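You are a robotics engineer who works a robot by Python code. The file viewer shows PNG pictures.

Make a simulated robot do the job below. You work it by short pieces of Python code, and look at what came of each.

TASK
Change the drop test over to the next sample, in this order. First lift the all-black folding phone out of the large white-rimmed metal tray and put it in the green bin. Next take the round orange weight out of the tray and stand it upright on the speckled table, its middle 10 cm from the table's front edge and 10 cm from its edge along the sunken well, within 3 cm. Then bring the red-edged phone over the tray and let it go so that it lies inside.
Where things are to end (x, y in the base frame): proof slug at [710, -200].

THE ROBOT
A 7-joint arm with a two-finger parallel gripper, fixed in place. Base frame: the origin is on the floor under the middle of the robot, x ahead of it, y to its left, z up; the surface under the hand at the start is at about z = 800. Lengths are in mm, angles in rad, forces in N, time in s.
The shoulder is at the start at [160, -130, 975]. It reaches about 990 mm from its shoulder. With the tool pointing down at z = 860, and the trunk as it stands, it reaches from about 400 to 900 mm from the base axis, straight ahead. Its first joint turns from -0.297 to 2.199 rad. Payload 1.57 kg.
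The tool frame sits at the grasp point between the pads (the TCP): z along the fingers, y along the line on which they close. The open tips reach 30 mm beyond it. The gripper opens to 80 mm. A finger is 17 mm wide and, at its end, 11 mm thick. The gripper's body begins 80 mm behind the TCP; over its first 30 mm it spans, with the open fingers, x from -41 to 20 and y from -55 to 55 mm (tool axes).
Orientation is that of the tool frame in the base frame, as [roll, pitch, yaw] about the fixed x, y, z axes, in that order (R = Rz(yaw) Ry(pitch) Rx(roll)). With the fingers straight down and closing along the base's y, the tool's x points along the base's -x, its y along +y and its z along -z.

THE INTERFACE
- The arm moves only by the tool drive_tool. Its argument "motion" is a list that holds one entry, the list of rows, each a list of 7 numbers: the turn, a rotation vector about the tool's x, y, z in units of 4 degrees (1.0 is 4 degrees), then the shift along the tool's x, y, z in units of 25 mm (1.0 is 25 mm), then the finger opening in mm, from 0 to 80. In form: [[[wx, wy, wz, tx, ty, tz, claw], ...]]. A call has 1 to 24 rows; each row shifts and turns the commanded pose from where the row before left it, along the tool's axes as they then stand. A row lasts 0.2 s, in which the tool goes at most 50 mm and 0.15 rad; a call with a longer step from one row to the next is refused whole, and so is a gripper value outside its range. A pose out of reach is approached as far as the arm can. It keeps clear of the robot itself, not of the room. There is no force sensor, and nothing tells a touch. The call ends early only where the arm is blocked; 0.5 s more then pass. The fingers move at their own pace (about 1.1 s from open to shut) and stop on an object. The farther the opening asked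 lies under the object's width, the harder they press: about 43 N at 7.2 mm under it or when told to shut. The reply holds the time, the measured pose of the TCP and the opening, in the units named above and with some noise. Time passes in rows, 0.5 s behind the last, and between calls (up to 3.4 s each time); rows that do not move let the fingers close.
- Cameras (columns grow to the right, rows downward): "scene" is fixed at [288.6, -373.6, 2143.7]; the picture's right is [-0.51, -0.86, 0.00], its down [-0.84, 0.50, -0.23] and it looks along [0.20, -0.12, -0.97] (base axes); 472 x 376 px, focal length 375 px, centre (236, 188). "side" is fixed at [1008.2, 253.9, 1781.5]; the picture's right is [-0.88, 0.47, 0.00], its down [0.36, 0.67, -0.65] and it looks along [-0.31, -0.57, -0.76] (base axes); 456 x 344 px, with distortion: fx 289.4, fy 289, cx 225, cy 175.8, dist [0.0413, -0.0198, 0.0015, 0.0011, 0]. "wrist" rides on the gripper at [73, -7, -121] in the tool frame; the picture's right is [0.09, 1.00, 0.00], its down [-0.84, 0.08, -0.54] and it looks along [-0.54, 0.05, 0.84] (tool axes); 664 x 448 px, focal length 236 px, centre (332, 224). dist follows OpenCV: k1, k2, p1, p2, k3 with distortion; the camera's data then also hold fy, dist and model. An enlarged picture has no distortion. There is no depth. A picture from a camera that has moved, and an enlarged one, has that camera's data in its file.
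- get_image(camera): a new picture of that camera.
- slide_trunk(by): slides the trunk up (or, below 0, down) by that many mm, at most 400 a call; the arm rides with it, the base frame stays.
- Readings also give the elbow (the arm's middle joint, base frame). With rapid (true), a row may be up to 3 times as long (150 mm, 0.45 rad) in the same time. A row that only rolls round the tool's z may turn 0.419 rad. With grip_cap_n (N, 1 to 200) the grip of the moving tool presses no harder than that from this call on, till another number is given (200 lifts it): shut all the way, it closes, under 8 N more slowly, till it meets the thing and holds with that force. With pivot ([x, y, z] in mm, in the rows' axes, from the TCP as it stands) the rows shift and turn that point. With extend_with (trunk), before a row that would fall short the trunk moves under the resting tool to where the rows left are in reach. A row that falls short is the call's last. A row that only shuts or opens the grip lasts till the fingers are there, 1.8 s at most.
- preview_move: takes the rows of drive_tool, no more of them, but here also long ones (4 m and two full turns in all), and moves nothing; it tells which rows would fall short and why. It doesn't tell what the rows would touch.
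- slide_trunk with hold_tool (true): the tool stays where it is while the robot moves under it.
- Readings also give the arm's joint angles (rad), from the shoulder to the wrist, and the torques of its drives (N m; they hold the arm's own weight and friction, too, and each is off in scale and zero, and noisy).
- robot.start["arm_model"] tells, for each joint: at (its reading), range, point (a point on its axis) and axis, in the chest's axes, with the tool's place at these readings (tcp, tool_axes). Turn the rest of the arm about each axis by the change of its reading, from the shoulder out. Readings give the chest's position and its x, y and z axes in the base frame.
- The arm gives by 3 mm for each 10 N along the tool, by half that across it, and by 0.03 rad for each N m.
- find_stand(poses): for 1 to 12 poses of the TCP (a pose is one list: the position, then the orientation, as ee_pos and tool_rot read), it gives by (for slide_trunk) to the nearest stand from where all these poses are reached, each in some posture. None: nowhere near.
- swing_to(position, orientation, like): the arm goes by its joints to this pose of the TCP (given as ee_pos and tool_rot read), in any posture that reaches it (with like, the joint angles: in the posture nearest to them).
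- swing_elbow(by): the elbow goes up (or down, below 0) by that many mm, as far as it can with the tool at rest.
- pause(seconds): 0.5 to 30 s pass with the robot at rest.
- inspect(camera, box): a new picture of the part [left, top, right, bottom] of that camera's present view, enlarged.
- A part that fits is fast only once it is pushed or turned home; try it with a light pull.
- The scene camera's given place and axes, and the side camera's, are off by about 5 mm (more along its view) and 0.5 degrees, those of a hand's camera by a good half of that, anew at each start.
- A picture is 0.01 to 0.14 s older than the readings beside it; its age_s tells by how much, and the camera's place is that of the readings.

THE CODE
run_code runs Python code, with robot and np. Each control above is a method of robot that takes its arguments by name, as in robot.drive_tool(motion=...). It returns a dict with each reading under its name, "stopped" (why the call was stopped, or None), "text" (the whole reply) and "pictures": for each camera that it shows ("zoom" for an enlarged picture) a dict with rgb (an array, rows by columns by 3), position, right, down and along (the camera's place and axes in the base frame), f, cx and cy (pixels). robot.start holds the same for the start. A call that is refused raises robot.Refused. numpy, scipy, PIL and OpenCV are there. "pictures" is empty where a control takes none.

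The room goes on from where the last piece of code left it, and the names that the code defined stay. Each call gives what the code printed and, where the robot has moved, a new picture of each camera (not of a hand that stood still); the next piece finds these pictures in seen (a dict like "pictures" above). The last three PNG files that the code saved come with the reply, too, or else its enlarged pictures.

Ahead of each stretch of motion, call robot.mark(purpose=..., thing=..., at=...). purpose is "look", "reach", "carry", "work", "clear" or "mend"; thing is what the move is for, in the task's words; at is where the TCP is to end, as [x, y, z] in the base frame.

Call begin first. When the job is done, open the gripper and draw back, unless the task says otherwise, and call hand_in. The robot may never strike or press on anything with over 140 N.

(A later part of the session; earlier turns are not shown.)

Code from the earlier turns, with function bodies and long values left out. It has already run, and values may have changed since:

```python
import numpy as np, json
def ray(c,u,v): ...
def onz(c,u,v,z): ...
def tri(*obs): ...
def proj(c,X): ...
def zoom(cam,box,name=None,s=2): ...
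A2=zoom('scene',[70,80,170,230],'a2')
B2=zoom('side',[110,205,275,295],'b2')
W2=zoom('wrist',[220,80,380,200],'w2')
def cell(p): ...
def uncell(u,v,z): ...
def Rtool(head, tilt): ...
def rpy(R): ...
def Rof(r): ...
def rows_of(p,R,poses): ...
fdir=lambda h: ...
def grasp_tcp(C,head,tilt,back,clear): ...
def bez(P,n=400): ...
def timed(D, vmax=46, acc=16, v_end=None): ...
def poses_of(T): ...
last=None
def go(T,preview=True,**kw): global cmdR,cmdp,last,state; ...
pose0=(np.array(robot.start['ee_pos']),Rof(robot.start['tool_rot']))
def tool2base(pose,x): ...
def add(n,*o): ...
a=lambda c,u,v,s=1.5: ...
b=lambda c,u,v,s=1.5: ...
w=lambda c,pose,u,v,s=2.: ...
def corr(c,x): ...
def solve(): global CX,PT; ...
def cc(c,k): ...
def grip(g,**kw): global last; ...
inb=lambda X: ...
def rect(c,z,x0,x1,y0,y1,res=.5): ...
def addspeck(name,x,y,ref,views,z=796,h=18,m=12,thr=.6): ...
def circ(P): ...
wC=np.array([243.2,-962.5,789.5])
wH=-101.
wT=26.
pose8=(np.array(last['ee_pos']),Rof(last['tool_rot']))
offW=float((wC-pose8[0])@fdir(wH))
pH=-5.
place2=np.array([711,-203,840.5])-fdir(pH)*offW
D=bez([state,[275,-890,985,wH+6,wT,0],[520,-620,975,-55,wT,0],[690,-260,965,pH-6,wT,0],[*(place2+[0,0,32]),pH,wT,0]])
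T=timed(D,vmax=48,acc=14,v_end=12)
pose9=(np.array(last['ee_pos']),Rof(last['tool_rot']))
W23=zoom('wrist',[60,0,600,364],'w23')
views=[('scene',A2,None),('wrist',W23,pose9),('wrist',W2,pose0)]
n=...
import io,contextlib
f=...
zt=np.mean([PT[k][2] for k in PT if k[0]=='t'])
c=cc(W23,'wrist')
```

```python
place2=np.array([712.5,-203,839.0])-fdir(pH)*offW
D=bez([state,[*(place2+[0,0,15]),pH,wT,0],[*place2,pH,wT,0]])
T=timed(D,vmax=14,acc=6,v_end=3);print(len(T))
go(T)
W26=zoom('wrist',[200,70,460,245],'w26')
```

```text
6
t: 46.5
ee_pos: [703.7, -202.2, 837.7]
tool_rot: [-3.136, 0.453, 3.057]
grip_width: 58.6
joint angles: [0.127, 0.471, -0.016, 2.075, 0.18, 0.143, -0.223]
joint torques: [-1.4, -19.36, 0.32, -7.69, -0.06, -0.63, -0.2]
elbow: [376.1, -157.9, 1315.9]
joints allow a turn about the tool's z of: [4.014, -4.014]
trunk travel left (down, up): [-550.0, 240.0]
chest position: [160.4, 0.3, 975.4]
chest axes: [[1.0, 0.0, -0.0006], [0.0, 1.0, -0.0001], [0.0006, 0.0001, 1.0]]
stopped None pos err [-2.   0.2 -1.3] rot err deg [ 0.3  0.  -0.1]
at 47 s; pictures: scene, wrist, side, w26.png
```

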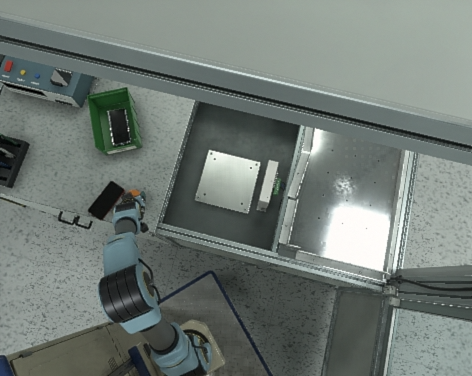

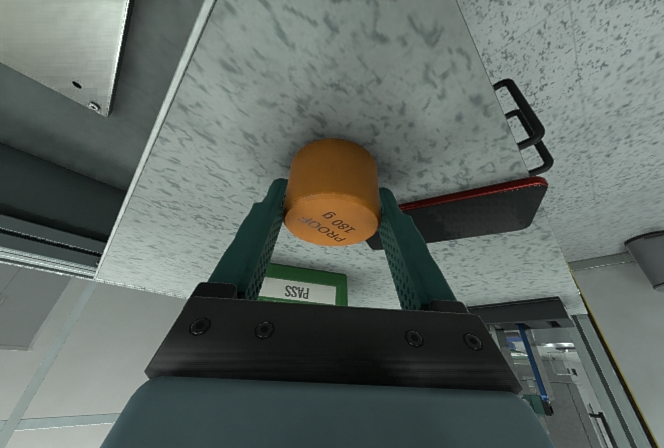

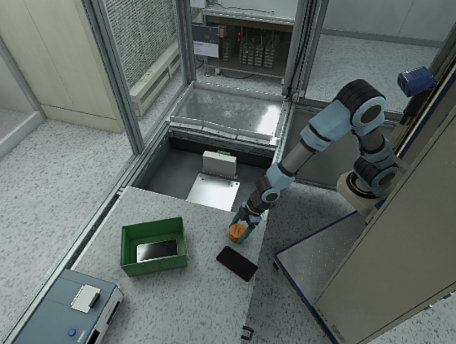

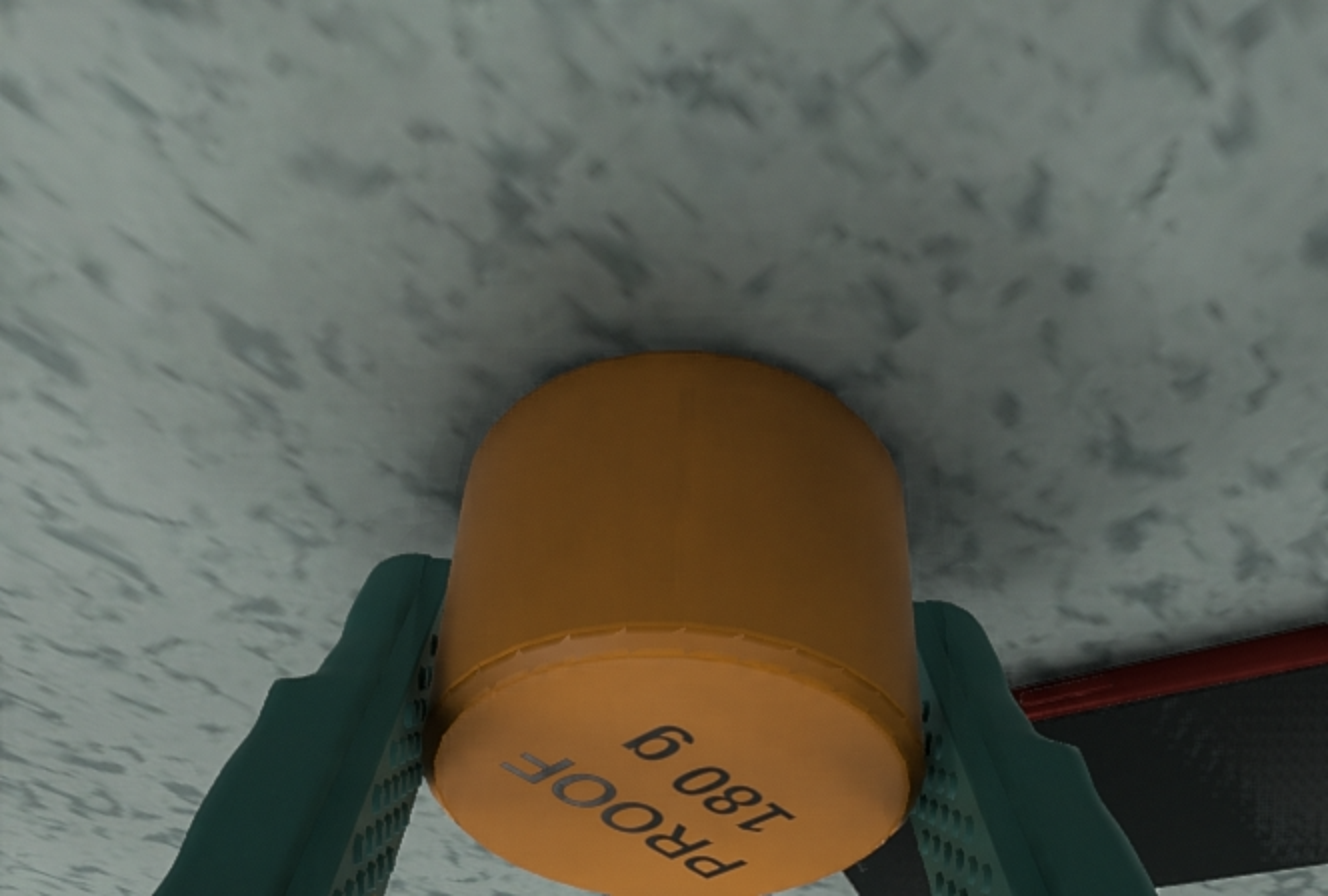

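```python
R4=np.array([PT['r%d'%i] for i in range(4)]);rC=R4.mean(0);d=(R4[0]+R4[1]-R4[2]-R4[3]);rH=float(np.degrees(np.arctan2(d[1],d[0])));print(rC,rH)
g3=np.array([rC[0],rC[1],828.5])
s2=state.copy();s2[5]=80
robot.mark(purpose='clear',thing='round orange weight',at=(state[:3]+[-8,0,62]).tolist())
D=bez([s2,s2+[-8,0,62,0,0,0]])
go(np.vstack([s2,s2,s2,timed(D,vmax=25,acc=9,v_end=14)]))
robot.mark(purpose='reach',thing='red-edged phone',at=g3.tolist())
D=bez([state,[715,-185,925,-18,20,80],[755,-118,925,rH+6,3,80],[*(g3+[0,0,55]),rH,0,80]]);D[:,5]=80
T=timed(D,vmax=44,acc=14);print(len(T))
go(T)
pose10=(np.array(last['ee_pos']),Rof(last['tool_rot']))
W27=zoom('wrist',[170,0,500,222],'w27')
B27=zoom('side',[195,195,285,290],'b27')
```

```text
[ 761.6 -110.8  803.9] -64.87820380966278
t: 49.0
ee_pos: [697.1, -202.4, 901.0]
tool_rot: [-3.136, 0.453, 3.057]
grip_width: 79.9
joint angles: [0.086, 0.344, -0.066, 2.056, 0.15, 0.291, -0.19]
joint torques: [-1.37, -16.44, 0.74, -9.43, -0.24, -0.59, -0.05]
elbow: [331.0, -146.2, 1342.6]
joints allow a turn about the tool's z of: [3.665, -4.014]
trunk travel left (down, up): [-550.0, 240.0]
chest position: [160.4, 0.3, 975.4]
chest axes: [[1.0, 0.0, -0.0005], [0.0, 1.0, -0.0001], [0.0005, 0.0001, 1.0]]
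stopped None pos err [-0.6  0.   0. ] rot err deg [ 0.3  0.  -0.1]
13
t: 52.0
ee_pos: [761.4, -112.0, 883.5]
tool_rot: [3.14, 0.002, 2.009]
grip_width: 79.9
joint angles: [-0.073, 0.661, -0.065, 1.478, 0.045, 1.0, 1.131]
joint torques: [-1.76, -22.72, 0.96, -9.06, -0.06, -0.26, -0.2]
elbow: [437.5, -112.3, 1270.6]
joints allow a turn about the tool's z of: [1.92, -4.887]
trunk travel left (down, up): [-550.0, 240.0]
chest position: [160.5, 0.4, 975.5]
chest axes: [[1.0, 0.0, -0.0006], [0.0, 1.0, -0.0002], [0.0006, 0.0002, 1.0]]
stopped None pos err [-0.2 -1.2  0. ] rot err deg [-0.1 -0.1  0. ]
at 52 s; pictures: scene, wrist, side, w27.png, b27.png
```

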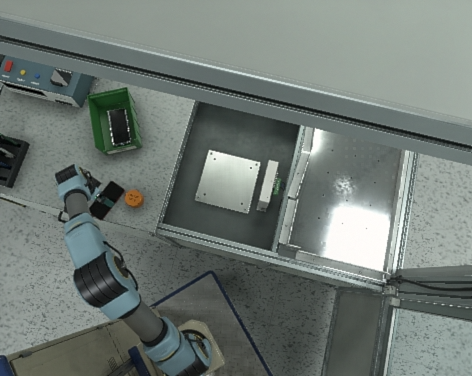

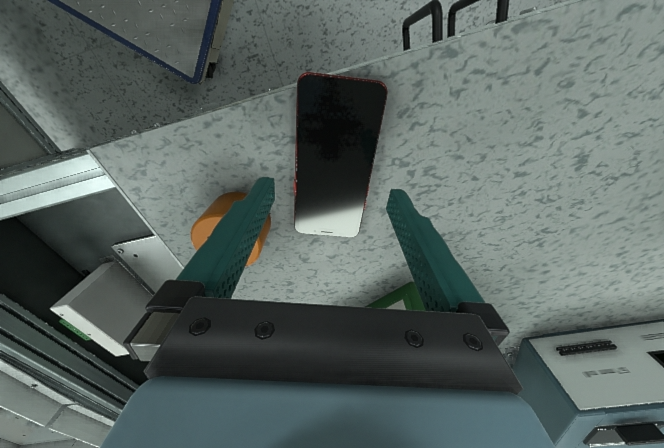

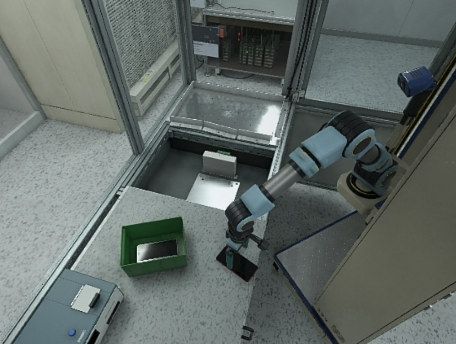

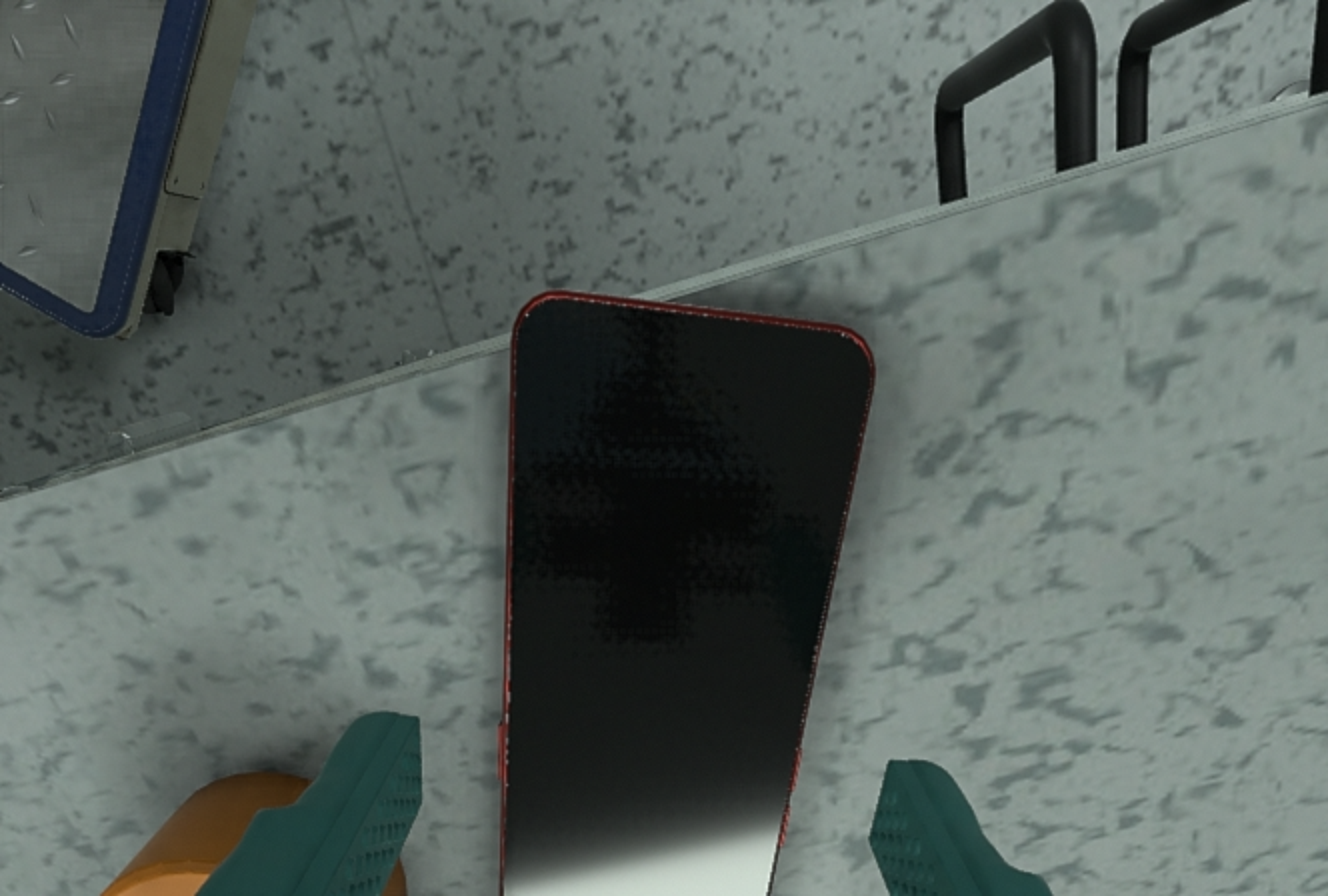

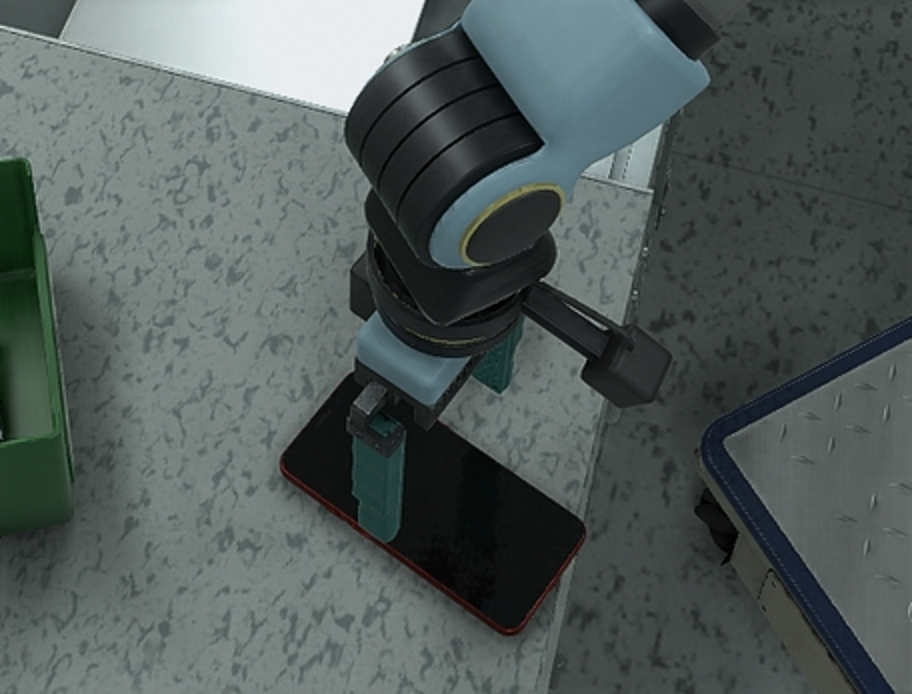

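```python
c=cc(W27,'wrist');fr=fdir(rH);yr=fdir(rH+90)
inr=lambda X:np.array([(X-rC)@fr,(X-rC)@yr,X[2]])
for n_,p in [('L',(511,350)),('L',(507,600)),('L',(502,880)),('R',(873,400)),('R',(830,600)),('R',(772,880)),('end',(600,294)),('end',(800,319)),('btnL',(498,725)),('btnL',(498,785)),('btnR',(802,750)),('btnR',(783,845))]:
    print(n_,inr(onz(c,*p,803)))
c=cc(seen['wrist'],'wrist')
for p in [(310,234.5),(345,237)]: print('far end',inr(onz(c,*p,805)))
A28=zoom('scene',[100,170,179,233],'a28')
```

```text
L [-60. -33. 803.]
L [-14.5 -33.1 803. ]
L [ 54.7 -33.3 803. ]
R [-58.5  34.9 803. ]
R [-21.   34.2 803. ]
R [ 48.2  33.5 803. ]
end [-70.3 -17.3 803. ]
end [-70.   18.9 803. ]
btnL [ 13.6 -34.7 803. ]
btnL [ 28.6 -34.6 803. ]
btnR [ 13.   34.6 803. ]
btnR [ 38.1  34.5 803. ]
far end [ 71.4 -17.  805. ]
far end [ 71.   19.5 805. ]
at 52 s; pictures: a28.png
```

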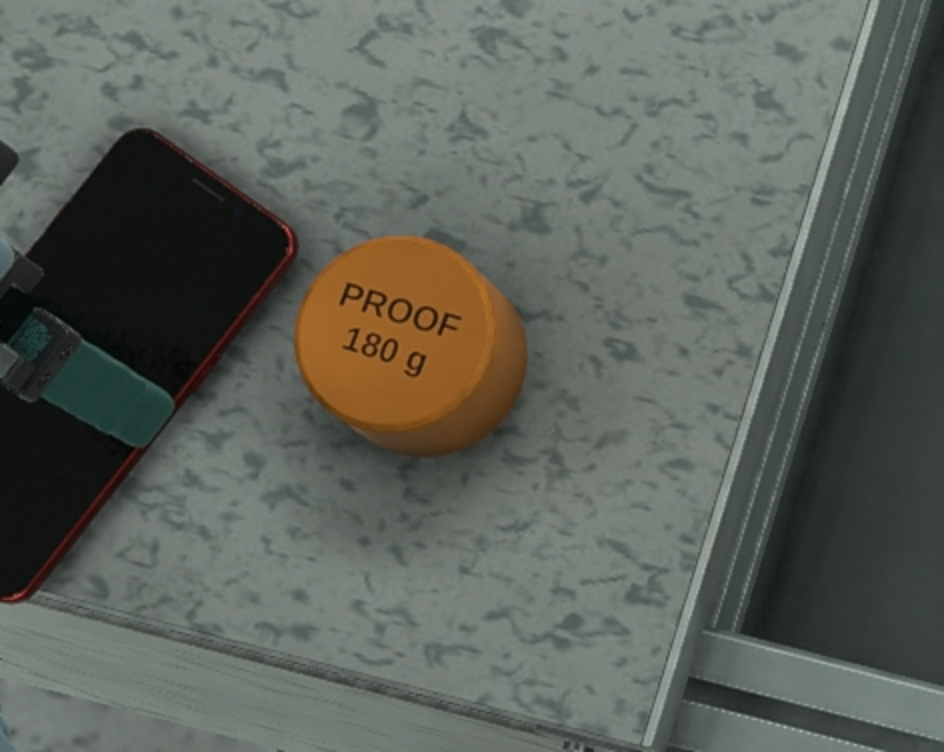

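```python
print('weight at',onz(cc(A28,'scene'),395,333,841))
g3=np.array([rC[0],rC[1],829.0])-fr*1.5+yr*0.6
D=bez([state,[*(g3+[0,0,25]),rH,0,80],[*g3,rH,0,80]])
T=timed(D,vmax=20,acc=8,v_end=3.5);print(len(T))
go(T)
W29=zoom('wrist',[230,110,440,252],'w29')
B29=zoom('side',[200,225,276,285],'b29')
```

```text
weight at [ 708.  -204.3  841. ]
7
t: 53.7
ee_pos: [760.2, -109.1, 830.5]
tool_rot: [3.141, 0.001, 2.011]
grip_width: 80.0
joint angles: [-0.075, 0.73, -0.061, 1.52, 0.051, 0.892, 1.129]
joint torques: [-1.47, -22.95, 0.84, -9.3, -0.05, -0.26, -0.04]
elbow: [457.1, -110.5, 1252.2]
joints allow a turn about the tool's z of: [1.92, -4.887]
trunk travel left (down, up): [-550.0, 240.0]
chest position: [160.5, 0.4, 975.5]
chest axes: [[1.0, 0.0, -0.0006], [0.0, 1.0, -0.0002], [0.0006, 0.0002, 1.0]]
stopped None pos err [-1.3  0.1  1.5] rot err deg [-0.  -0.1 -0.1]
at 54 s; pictures: scene, wrist, side, w29.png, b29.png
```

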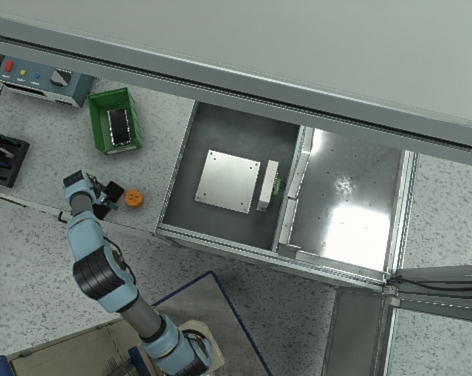

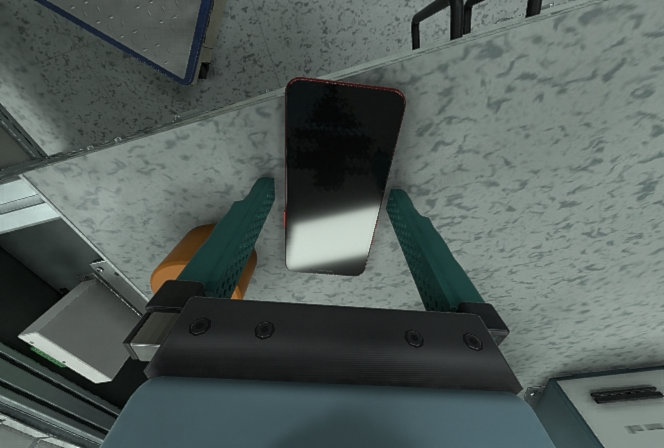

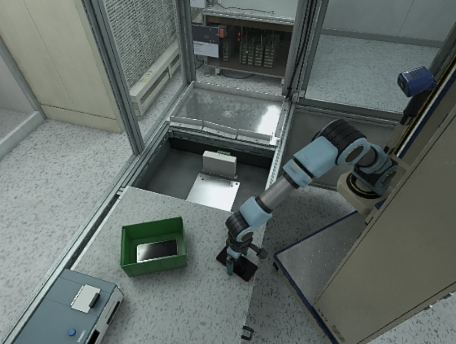

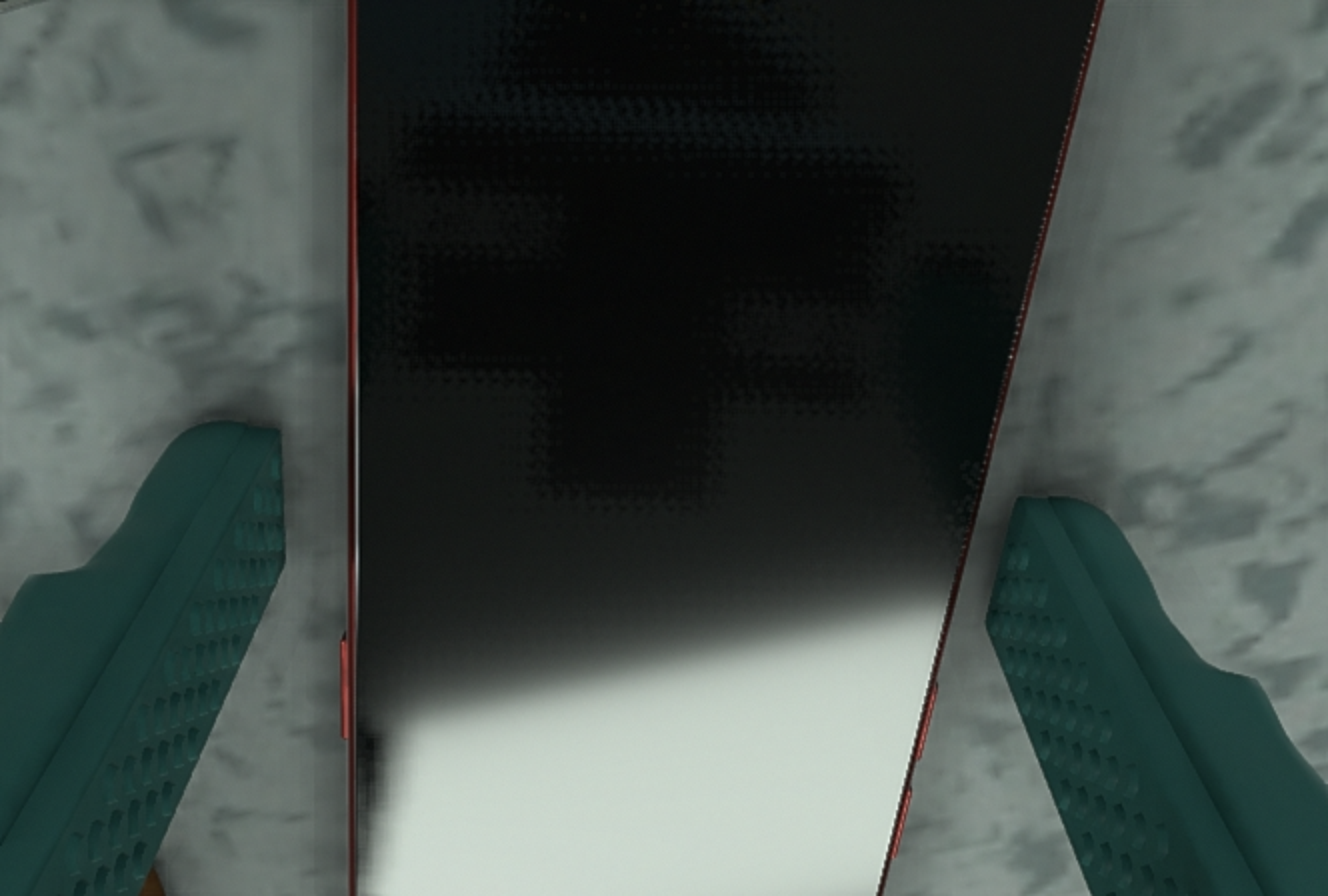

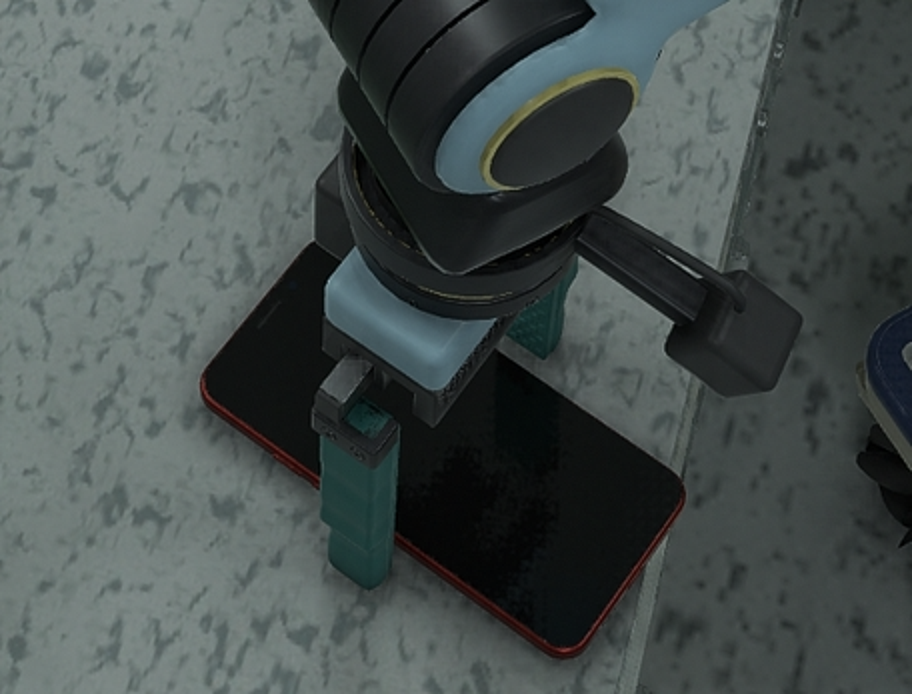

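```python
s1=state+[0.8,0.3,-2.7,0,0,0]
T=np.array([s1]*4);T[2:,5]=0
go(T)
pose11=(np.array(last['ee_pos']),Rof(last['tool_rot']))
assert 62<last['grip_width']<70
place3=uncell(775,-375,0);place3[2]=822;print(place3)
robot.mark(purpose='carry',thing='red-edged phone',at=place3.tolist())
D=bez([state,state+[0,0,34,0,0,0]])
T=timed(D,vmax=10,acc=3,v_end=6);print(len(T))
go(T)
B30=zoom('side',[200,215,276,275],'b30')
```

```text
t: 55.0
ee_pos: [761.0, -108.4, 831.4]
tool_rot: [3.139, 0.0, 2.013]
grip_width: 67.2
joint angles: [-0.073, 0.733, -0.059, 1.515, 0.052, 0.895, 1.126]
joint torques: [-1.63, -19.83, 0.52, -8.66, 0.0, -0.18, -0.04]
elbow: [459.8, -109.4, 1248.7]
joints allow a turn about the tool's z of: [1.92, -4.887]
trunk travel left (down, up): [-550.0, 240.0]
chest position: [160.2, 0.4, 975.5]
chest axes: [[1.0, 0.0, -0.0003], [0.0, 1.0, -0.0002], [0.0003, 0.0002, 1.0]]
stopped None pos err [-1.3  0.5  5.1] rot err deg [-0.1  0.  -0.2]
[ 282.8 -813.2  822. ]
6
t: 56.5
ee_pos: [760.8, -110.6, 861.3]
tool_rot: [-3.14, 0.0, 2.013]
grip_width: 67.2
joint angles: [-0.073, 0.693, -0.063, 1.492, 0.049, 0.958, 1.127]
joint torques: [-0.22, -24.77, 0.23, -9.32, -0.06, -0.18, -0.01]
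elbow: [448.5, -111.1, 1258.5]
joints allow a turn about the tool's z of: [1.92, -4.887]
trunk travel left (down, up): [-550.0, 240.0]
chest position: [160.5, 0.4, 975.4]
chest axes: [[1.0, 0.0, -0.0006], [0.0, 1.0, -0.0002], [0.0006, 0.0002, 1.0]]
stopped None pos err [-1.5 -1.7  1. ] rot err deg [ 0.1 -0.  -0.2]
at 57 s; pictures: scene, wrist, side, b30.png
```

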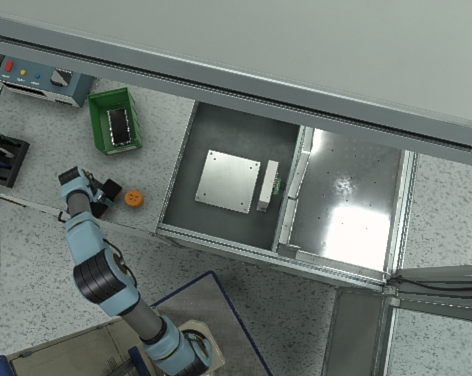

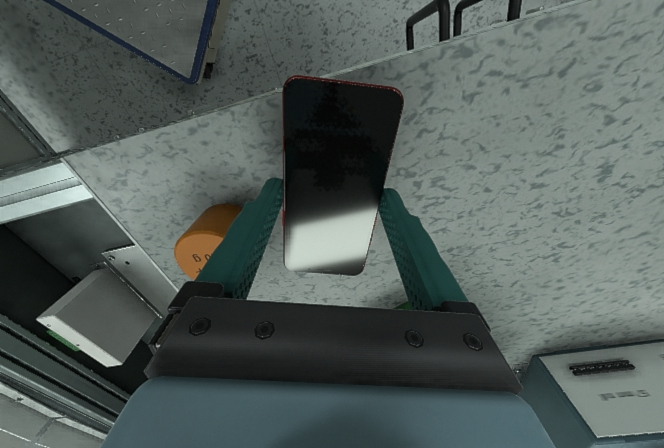

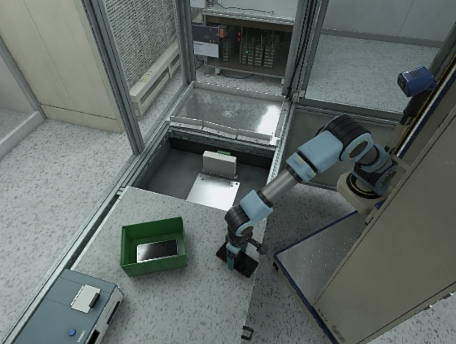

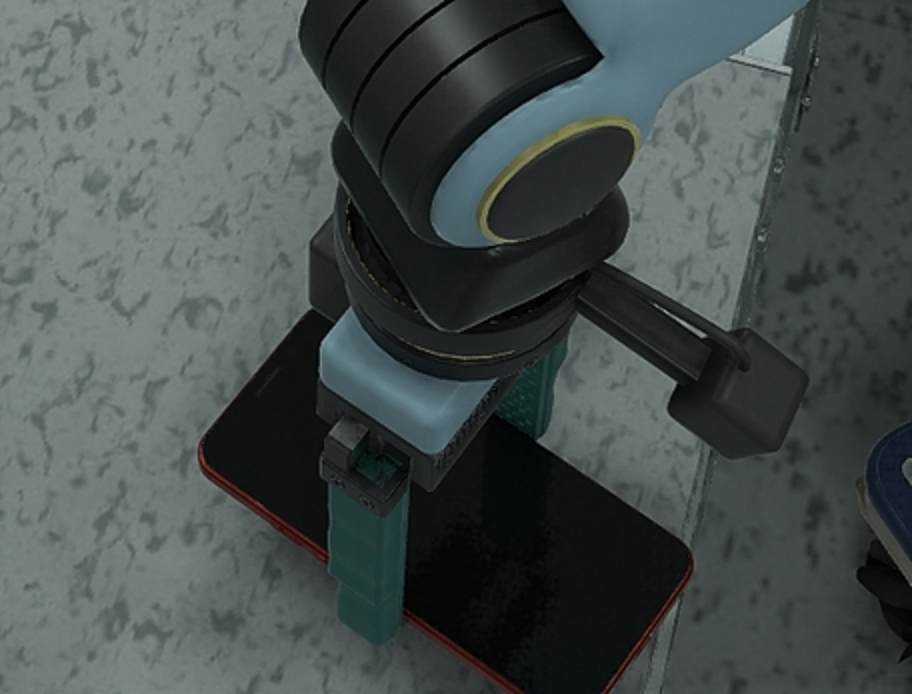

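```python
place3=uncell(795,-385,823.5);print(place3)
robot.mark(purpose='carry',thing='red-edged phone',at=place3.tolist())
D=bez([state,[765,-112,985,rH,0,0],[700,-330,965,rH,0,0],[400,-720,965,rH-3,0,0],[*(place3+[8,14,125]),rH-5,0,0],[*(place3+[0,0,55]),rH-5,0,0]])
T=timed(D,vmax=48.5,acc=13,v_end=14);print(len(T));print(T[:6,:3],T[-8:,:3])
go(T)
B31=zoom('side',[180,55,310,160],'b31')
```

```text
[ 289.9 -834.4  823.5]
23
[[ 762.4 -109.4  867.4]
 [ 761.3 -114.2  886.4]
 [ 754.8 -133.3  911.4]
 [ 739.3 -169.7  931.7]
 [ 719.1 -211.4  943.6]
 [ 697.1 -253.4  950.7]] [[ 435.2 -653.4  951. ]
 [ 406.3 -691.3  946.7]
 [ 377.  -728.8  940.9]
 [ 347.4 -765.5  932.7]
 [ 318.8 -799.8  919.9]
 [ 299.2 -822.8  902.7]
 [ 291.2 -832.5  885.7]
 [ 289.9 -834.4  878.5]]
t: 62.3
ee_pos: [290.4, -834.9, 879.9]
tool_rot: [-3.14, -0.003, 1.926]
grip_width: 67.2
joint angles: [1.302, 1.012, -0.229, 0.82, 0.197, 1.326, -0.257]
joint torques: [-1.0, -29.94, -1.39, -10.82, -0.08, -0.08, -0.15]
elbow: [248.0, -478.8, 1155.1]
joints allow a turn about the tool's z of: [3.491, -2.967]
trunk travel left (down, up): [-550.0, 240.0]
chest position: [159.7, -0.6, 975.3]
chest axes: [[1.0, 0.0, -0.0003], [0.0, 1.0, 0.0008], [0.0003, -0.0008, 1.0]]
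stopped None pos err [ 0.5 -0.5  1.4] rot err deg [ 0.1  0.2 -0.2]
at 62 s; pictures: scene, wrist, side, b31.png
```

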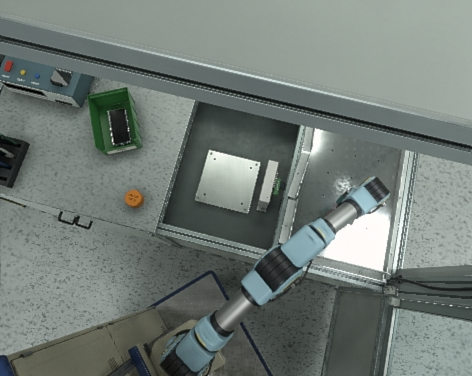

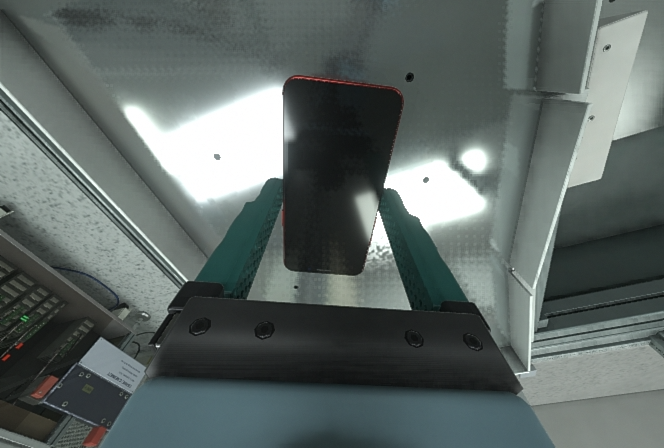

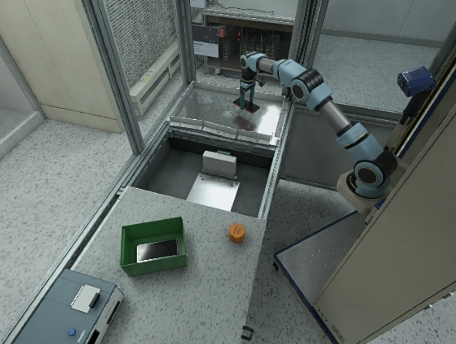

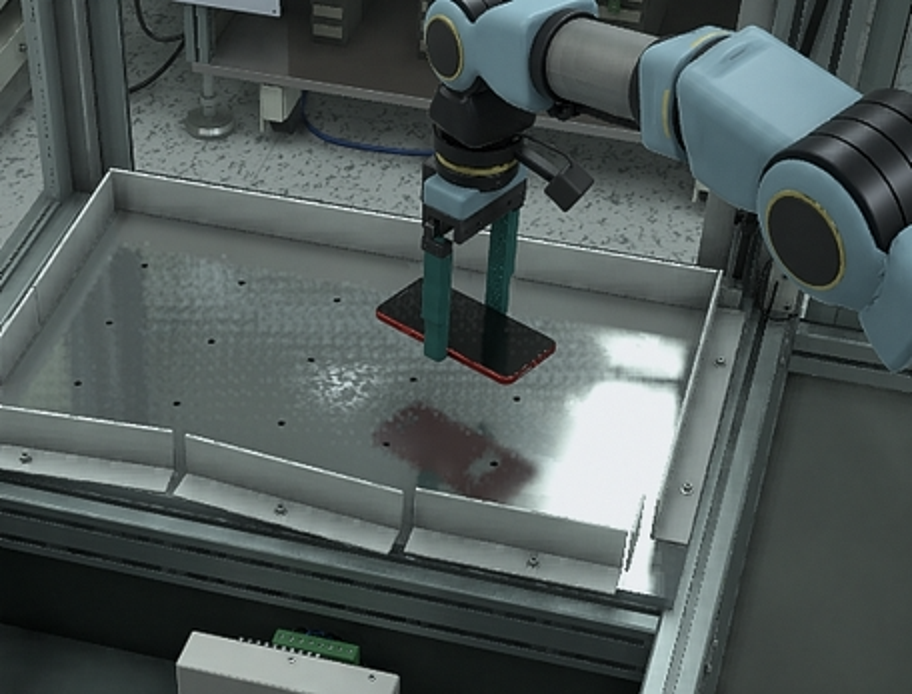

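```python
h3=rH-5;place3[2]=822.0
D=bez([state,[*place3,h3,0,0]])
go(timed(D,vmax=20,acc=8,v_end=4))
s2=state.copy();s2[5]=80
end=np.array([300,-730,1000.])
robot.mark(purpose='clear',thing='red-edged phone',at=end.tolist())
D=bez([s2,s2+[0,0,110,0,0,0],[*end,h3,0,80]])
go(np.vstack([s2,s2,s2,timed(D,vmax=40,acc=11,v_end=12)]))
B32=zoom('side',[160,65,300,165],'b32')
A32=zoom('scene',[60,75,200,245],'a32')
B33=zoom('side',[110,200,280,290],'b33')
c=cc(A32,'scene');im=c['rgb'].astype(int)
m=(im[...,0]>im[...,2]+60)&(im[...,0]>150)
ys,xs=np.nonzero(m);X=onz(c,xs.mean(),ys.mean(),841);print('weight',X,'from edges',cell(X)[:2]-[549,260])
```

```text
t: 64.0
ee_pos: [289.9, -833.2, 823.3]
tool_rot: [-3.14, -0.003, 1.926]
grip_width: 67.2
joint angles: [1.299, 1.061, -0.22, 0.885, 0.202, 1.215, -0.262]
joint torques: [-1.3, -29.96, -0.5, -10.75, -0.11, -0.18, -0.07]
elbow: [251.0, -491.4, 1137.8]
joints allow a turn about the tool's z of: [3.491, -2.967]
trunk travel left (down, up): [-550.0, 240.0]
chest position: [159.7, -0.6, 975.3]
chest axes: [[1.0, 0.0, -0.0003], [0.0, 1.0, 0.0008], [0.0003, -0.0008, 1.0]]
stopped None pos err [-0.   1.2  1.3] rot err deg [ 0.1  0.2 -0.2]
t: 67.4
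ee_pos: [301.3, -730.5, 1001.1]
tool_rot: [-3.139, 0.0, 1.926]
grip_width: 79.9
joint angles: [1.197, 0.614, -0.246, 1.234, 0.145, 1.309, -0.218]
joint torques: [-0.17, -21.95, -0.54, -10.52, -0.08, -0.16, -0.21]
elbow: [246.7, -381.6, 1280.9]
joints allow a turn about the tool's z of: [3.665, -3.142]
trunk travel left (down, up): [-550.0, 240.0]
chest position: [159.7, -0.3, 975.3]
chest axes: [[1.0, 0.0001, -0.0003], [-0.0001, 1.0, 0.0005], [0.0003, -0.0005, 1.0]]
stopped None pos err [ 1.3 -0.5  1.1] rot err deg [ 0.1 -0.  -0.2]
weight [ 708.7 -204.6  841. ] from edges [96.8 96.4]
at 67 s; pictures: scene, wrist, side, b32.png, a32.png, b33.png
```

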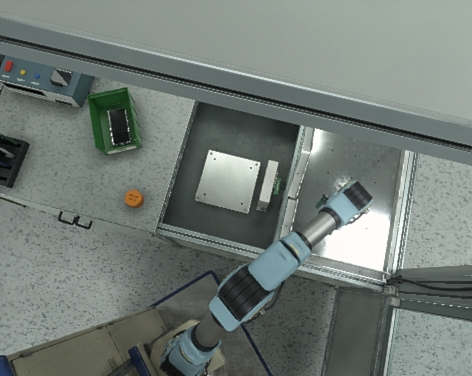

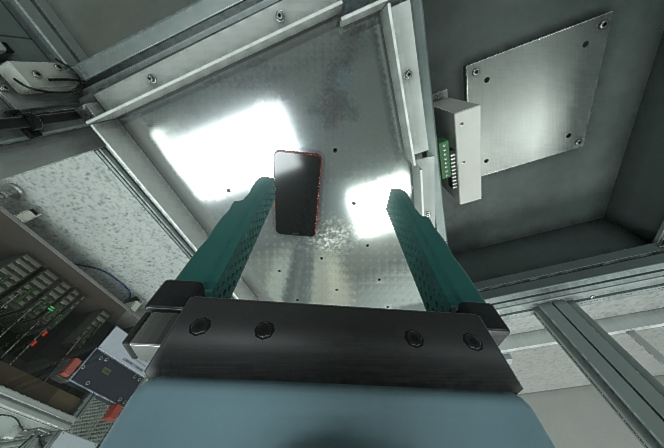

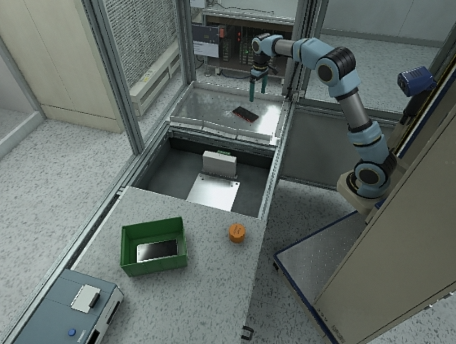

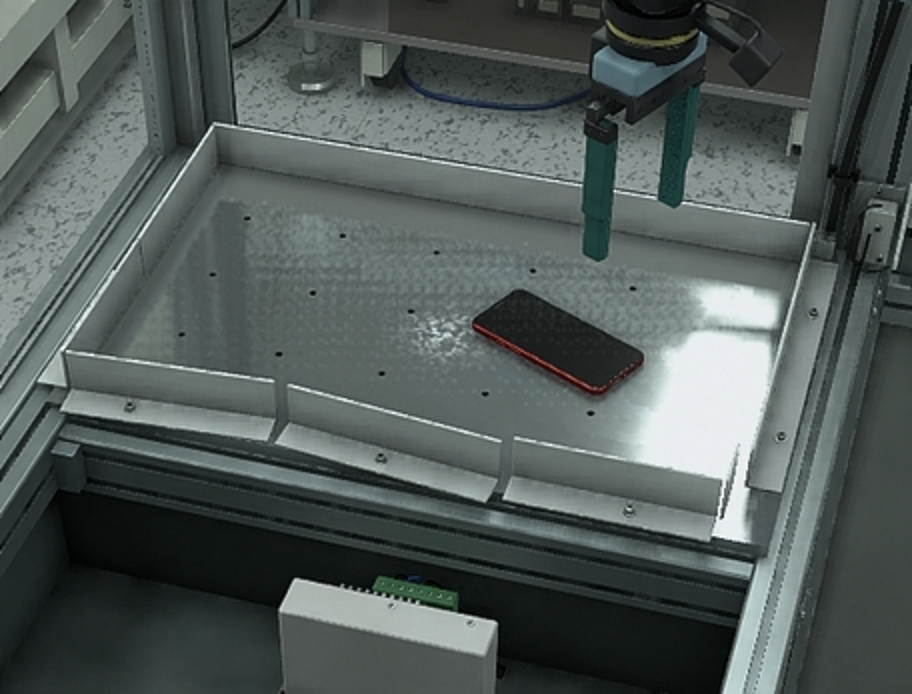

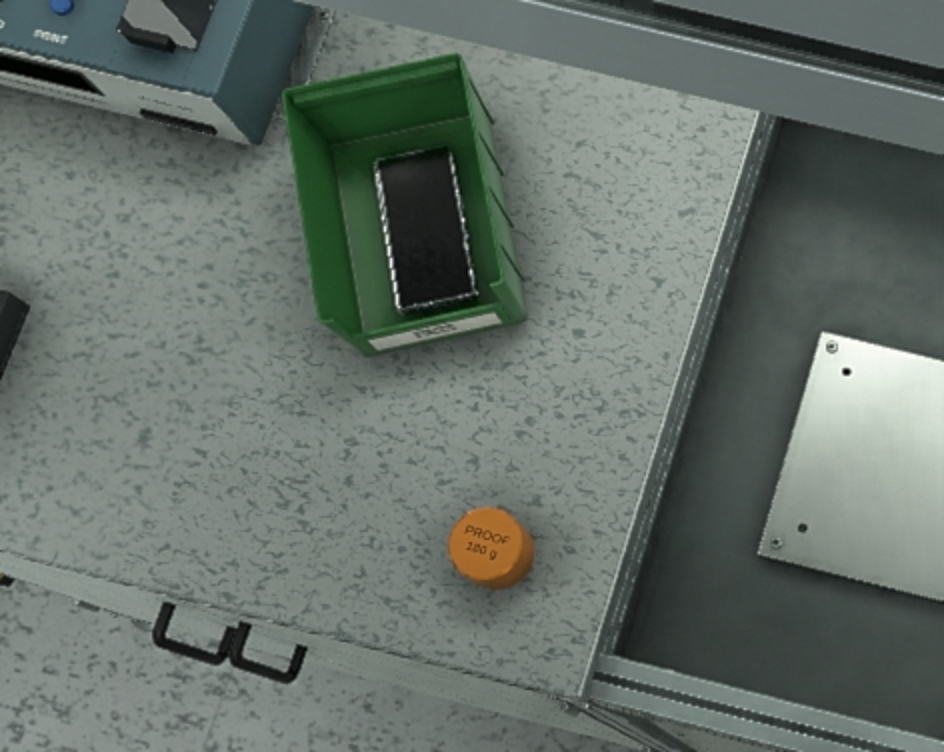

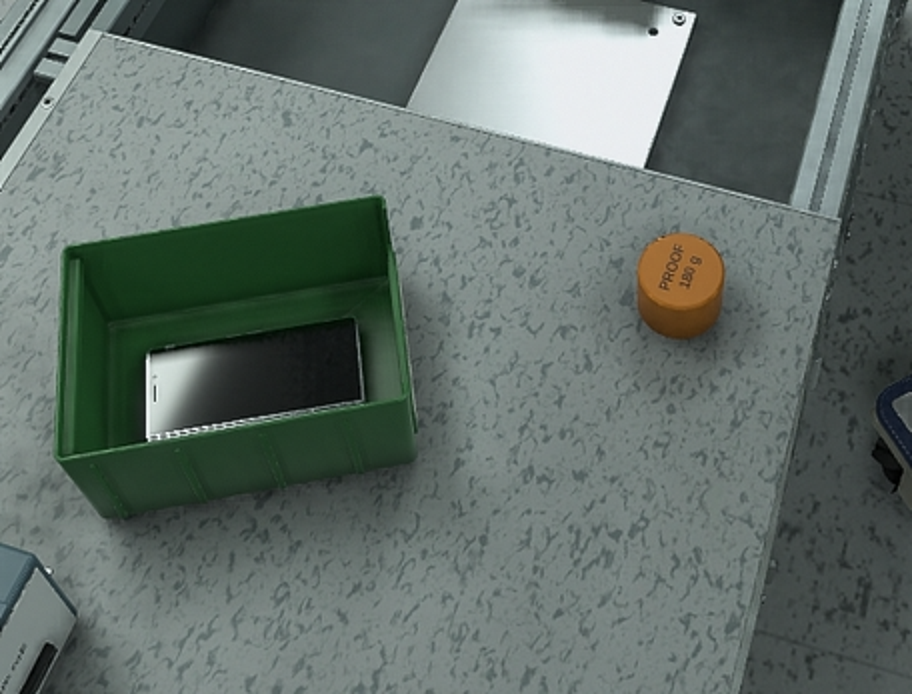

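Request:
hand_in()

```text
Handed in.
```

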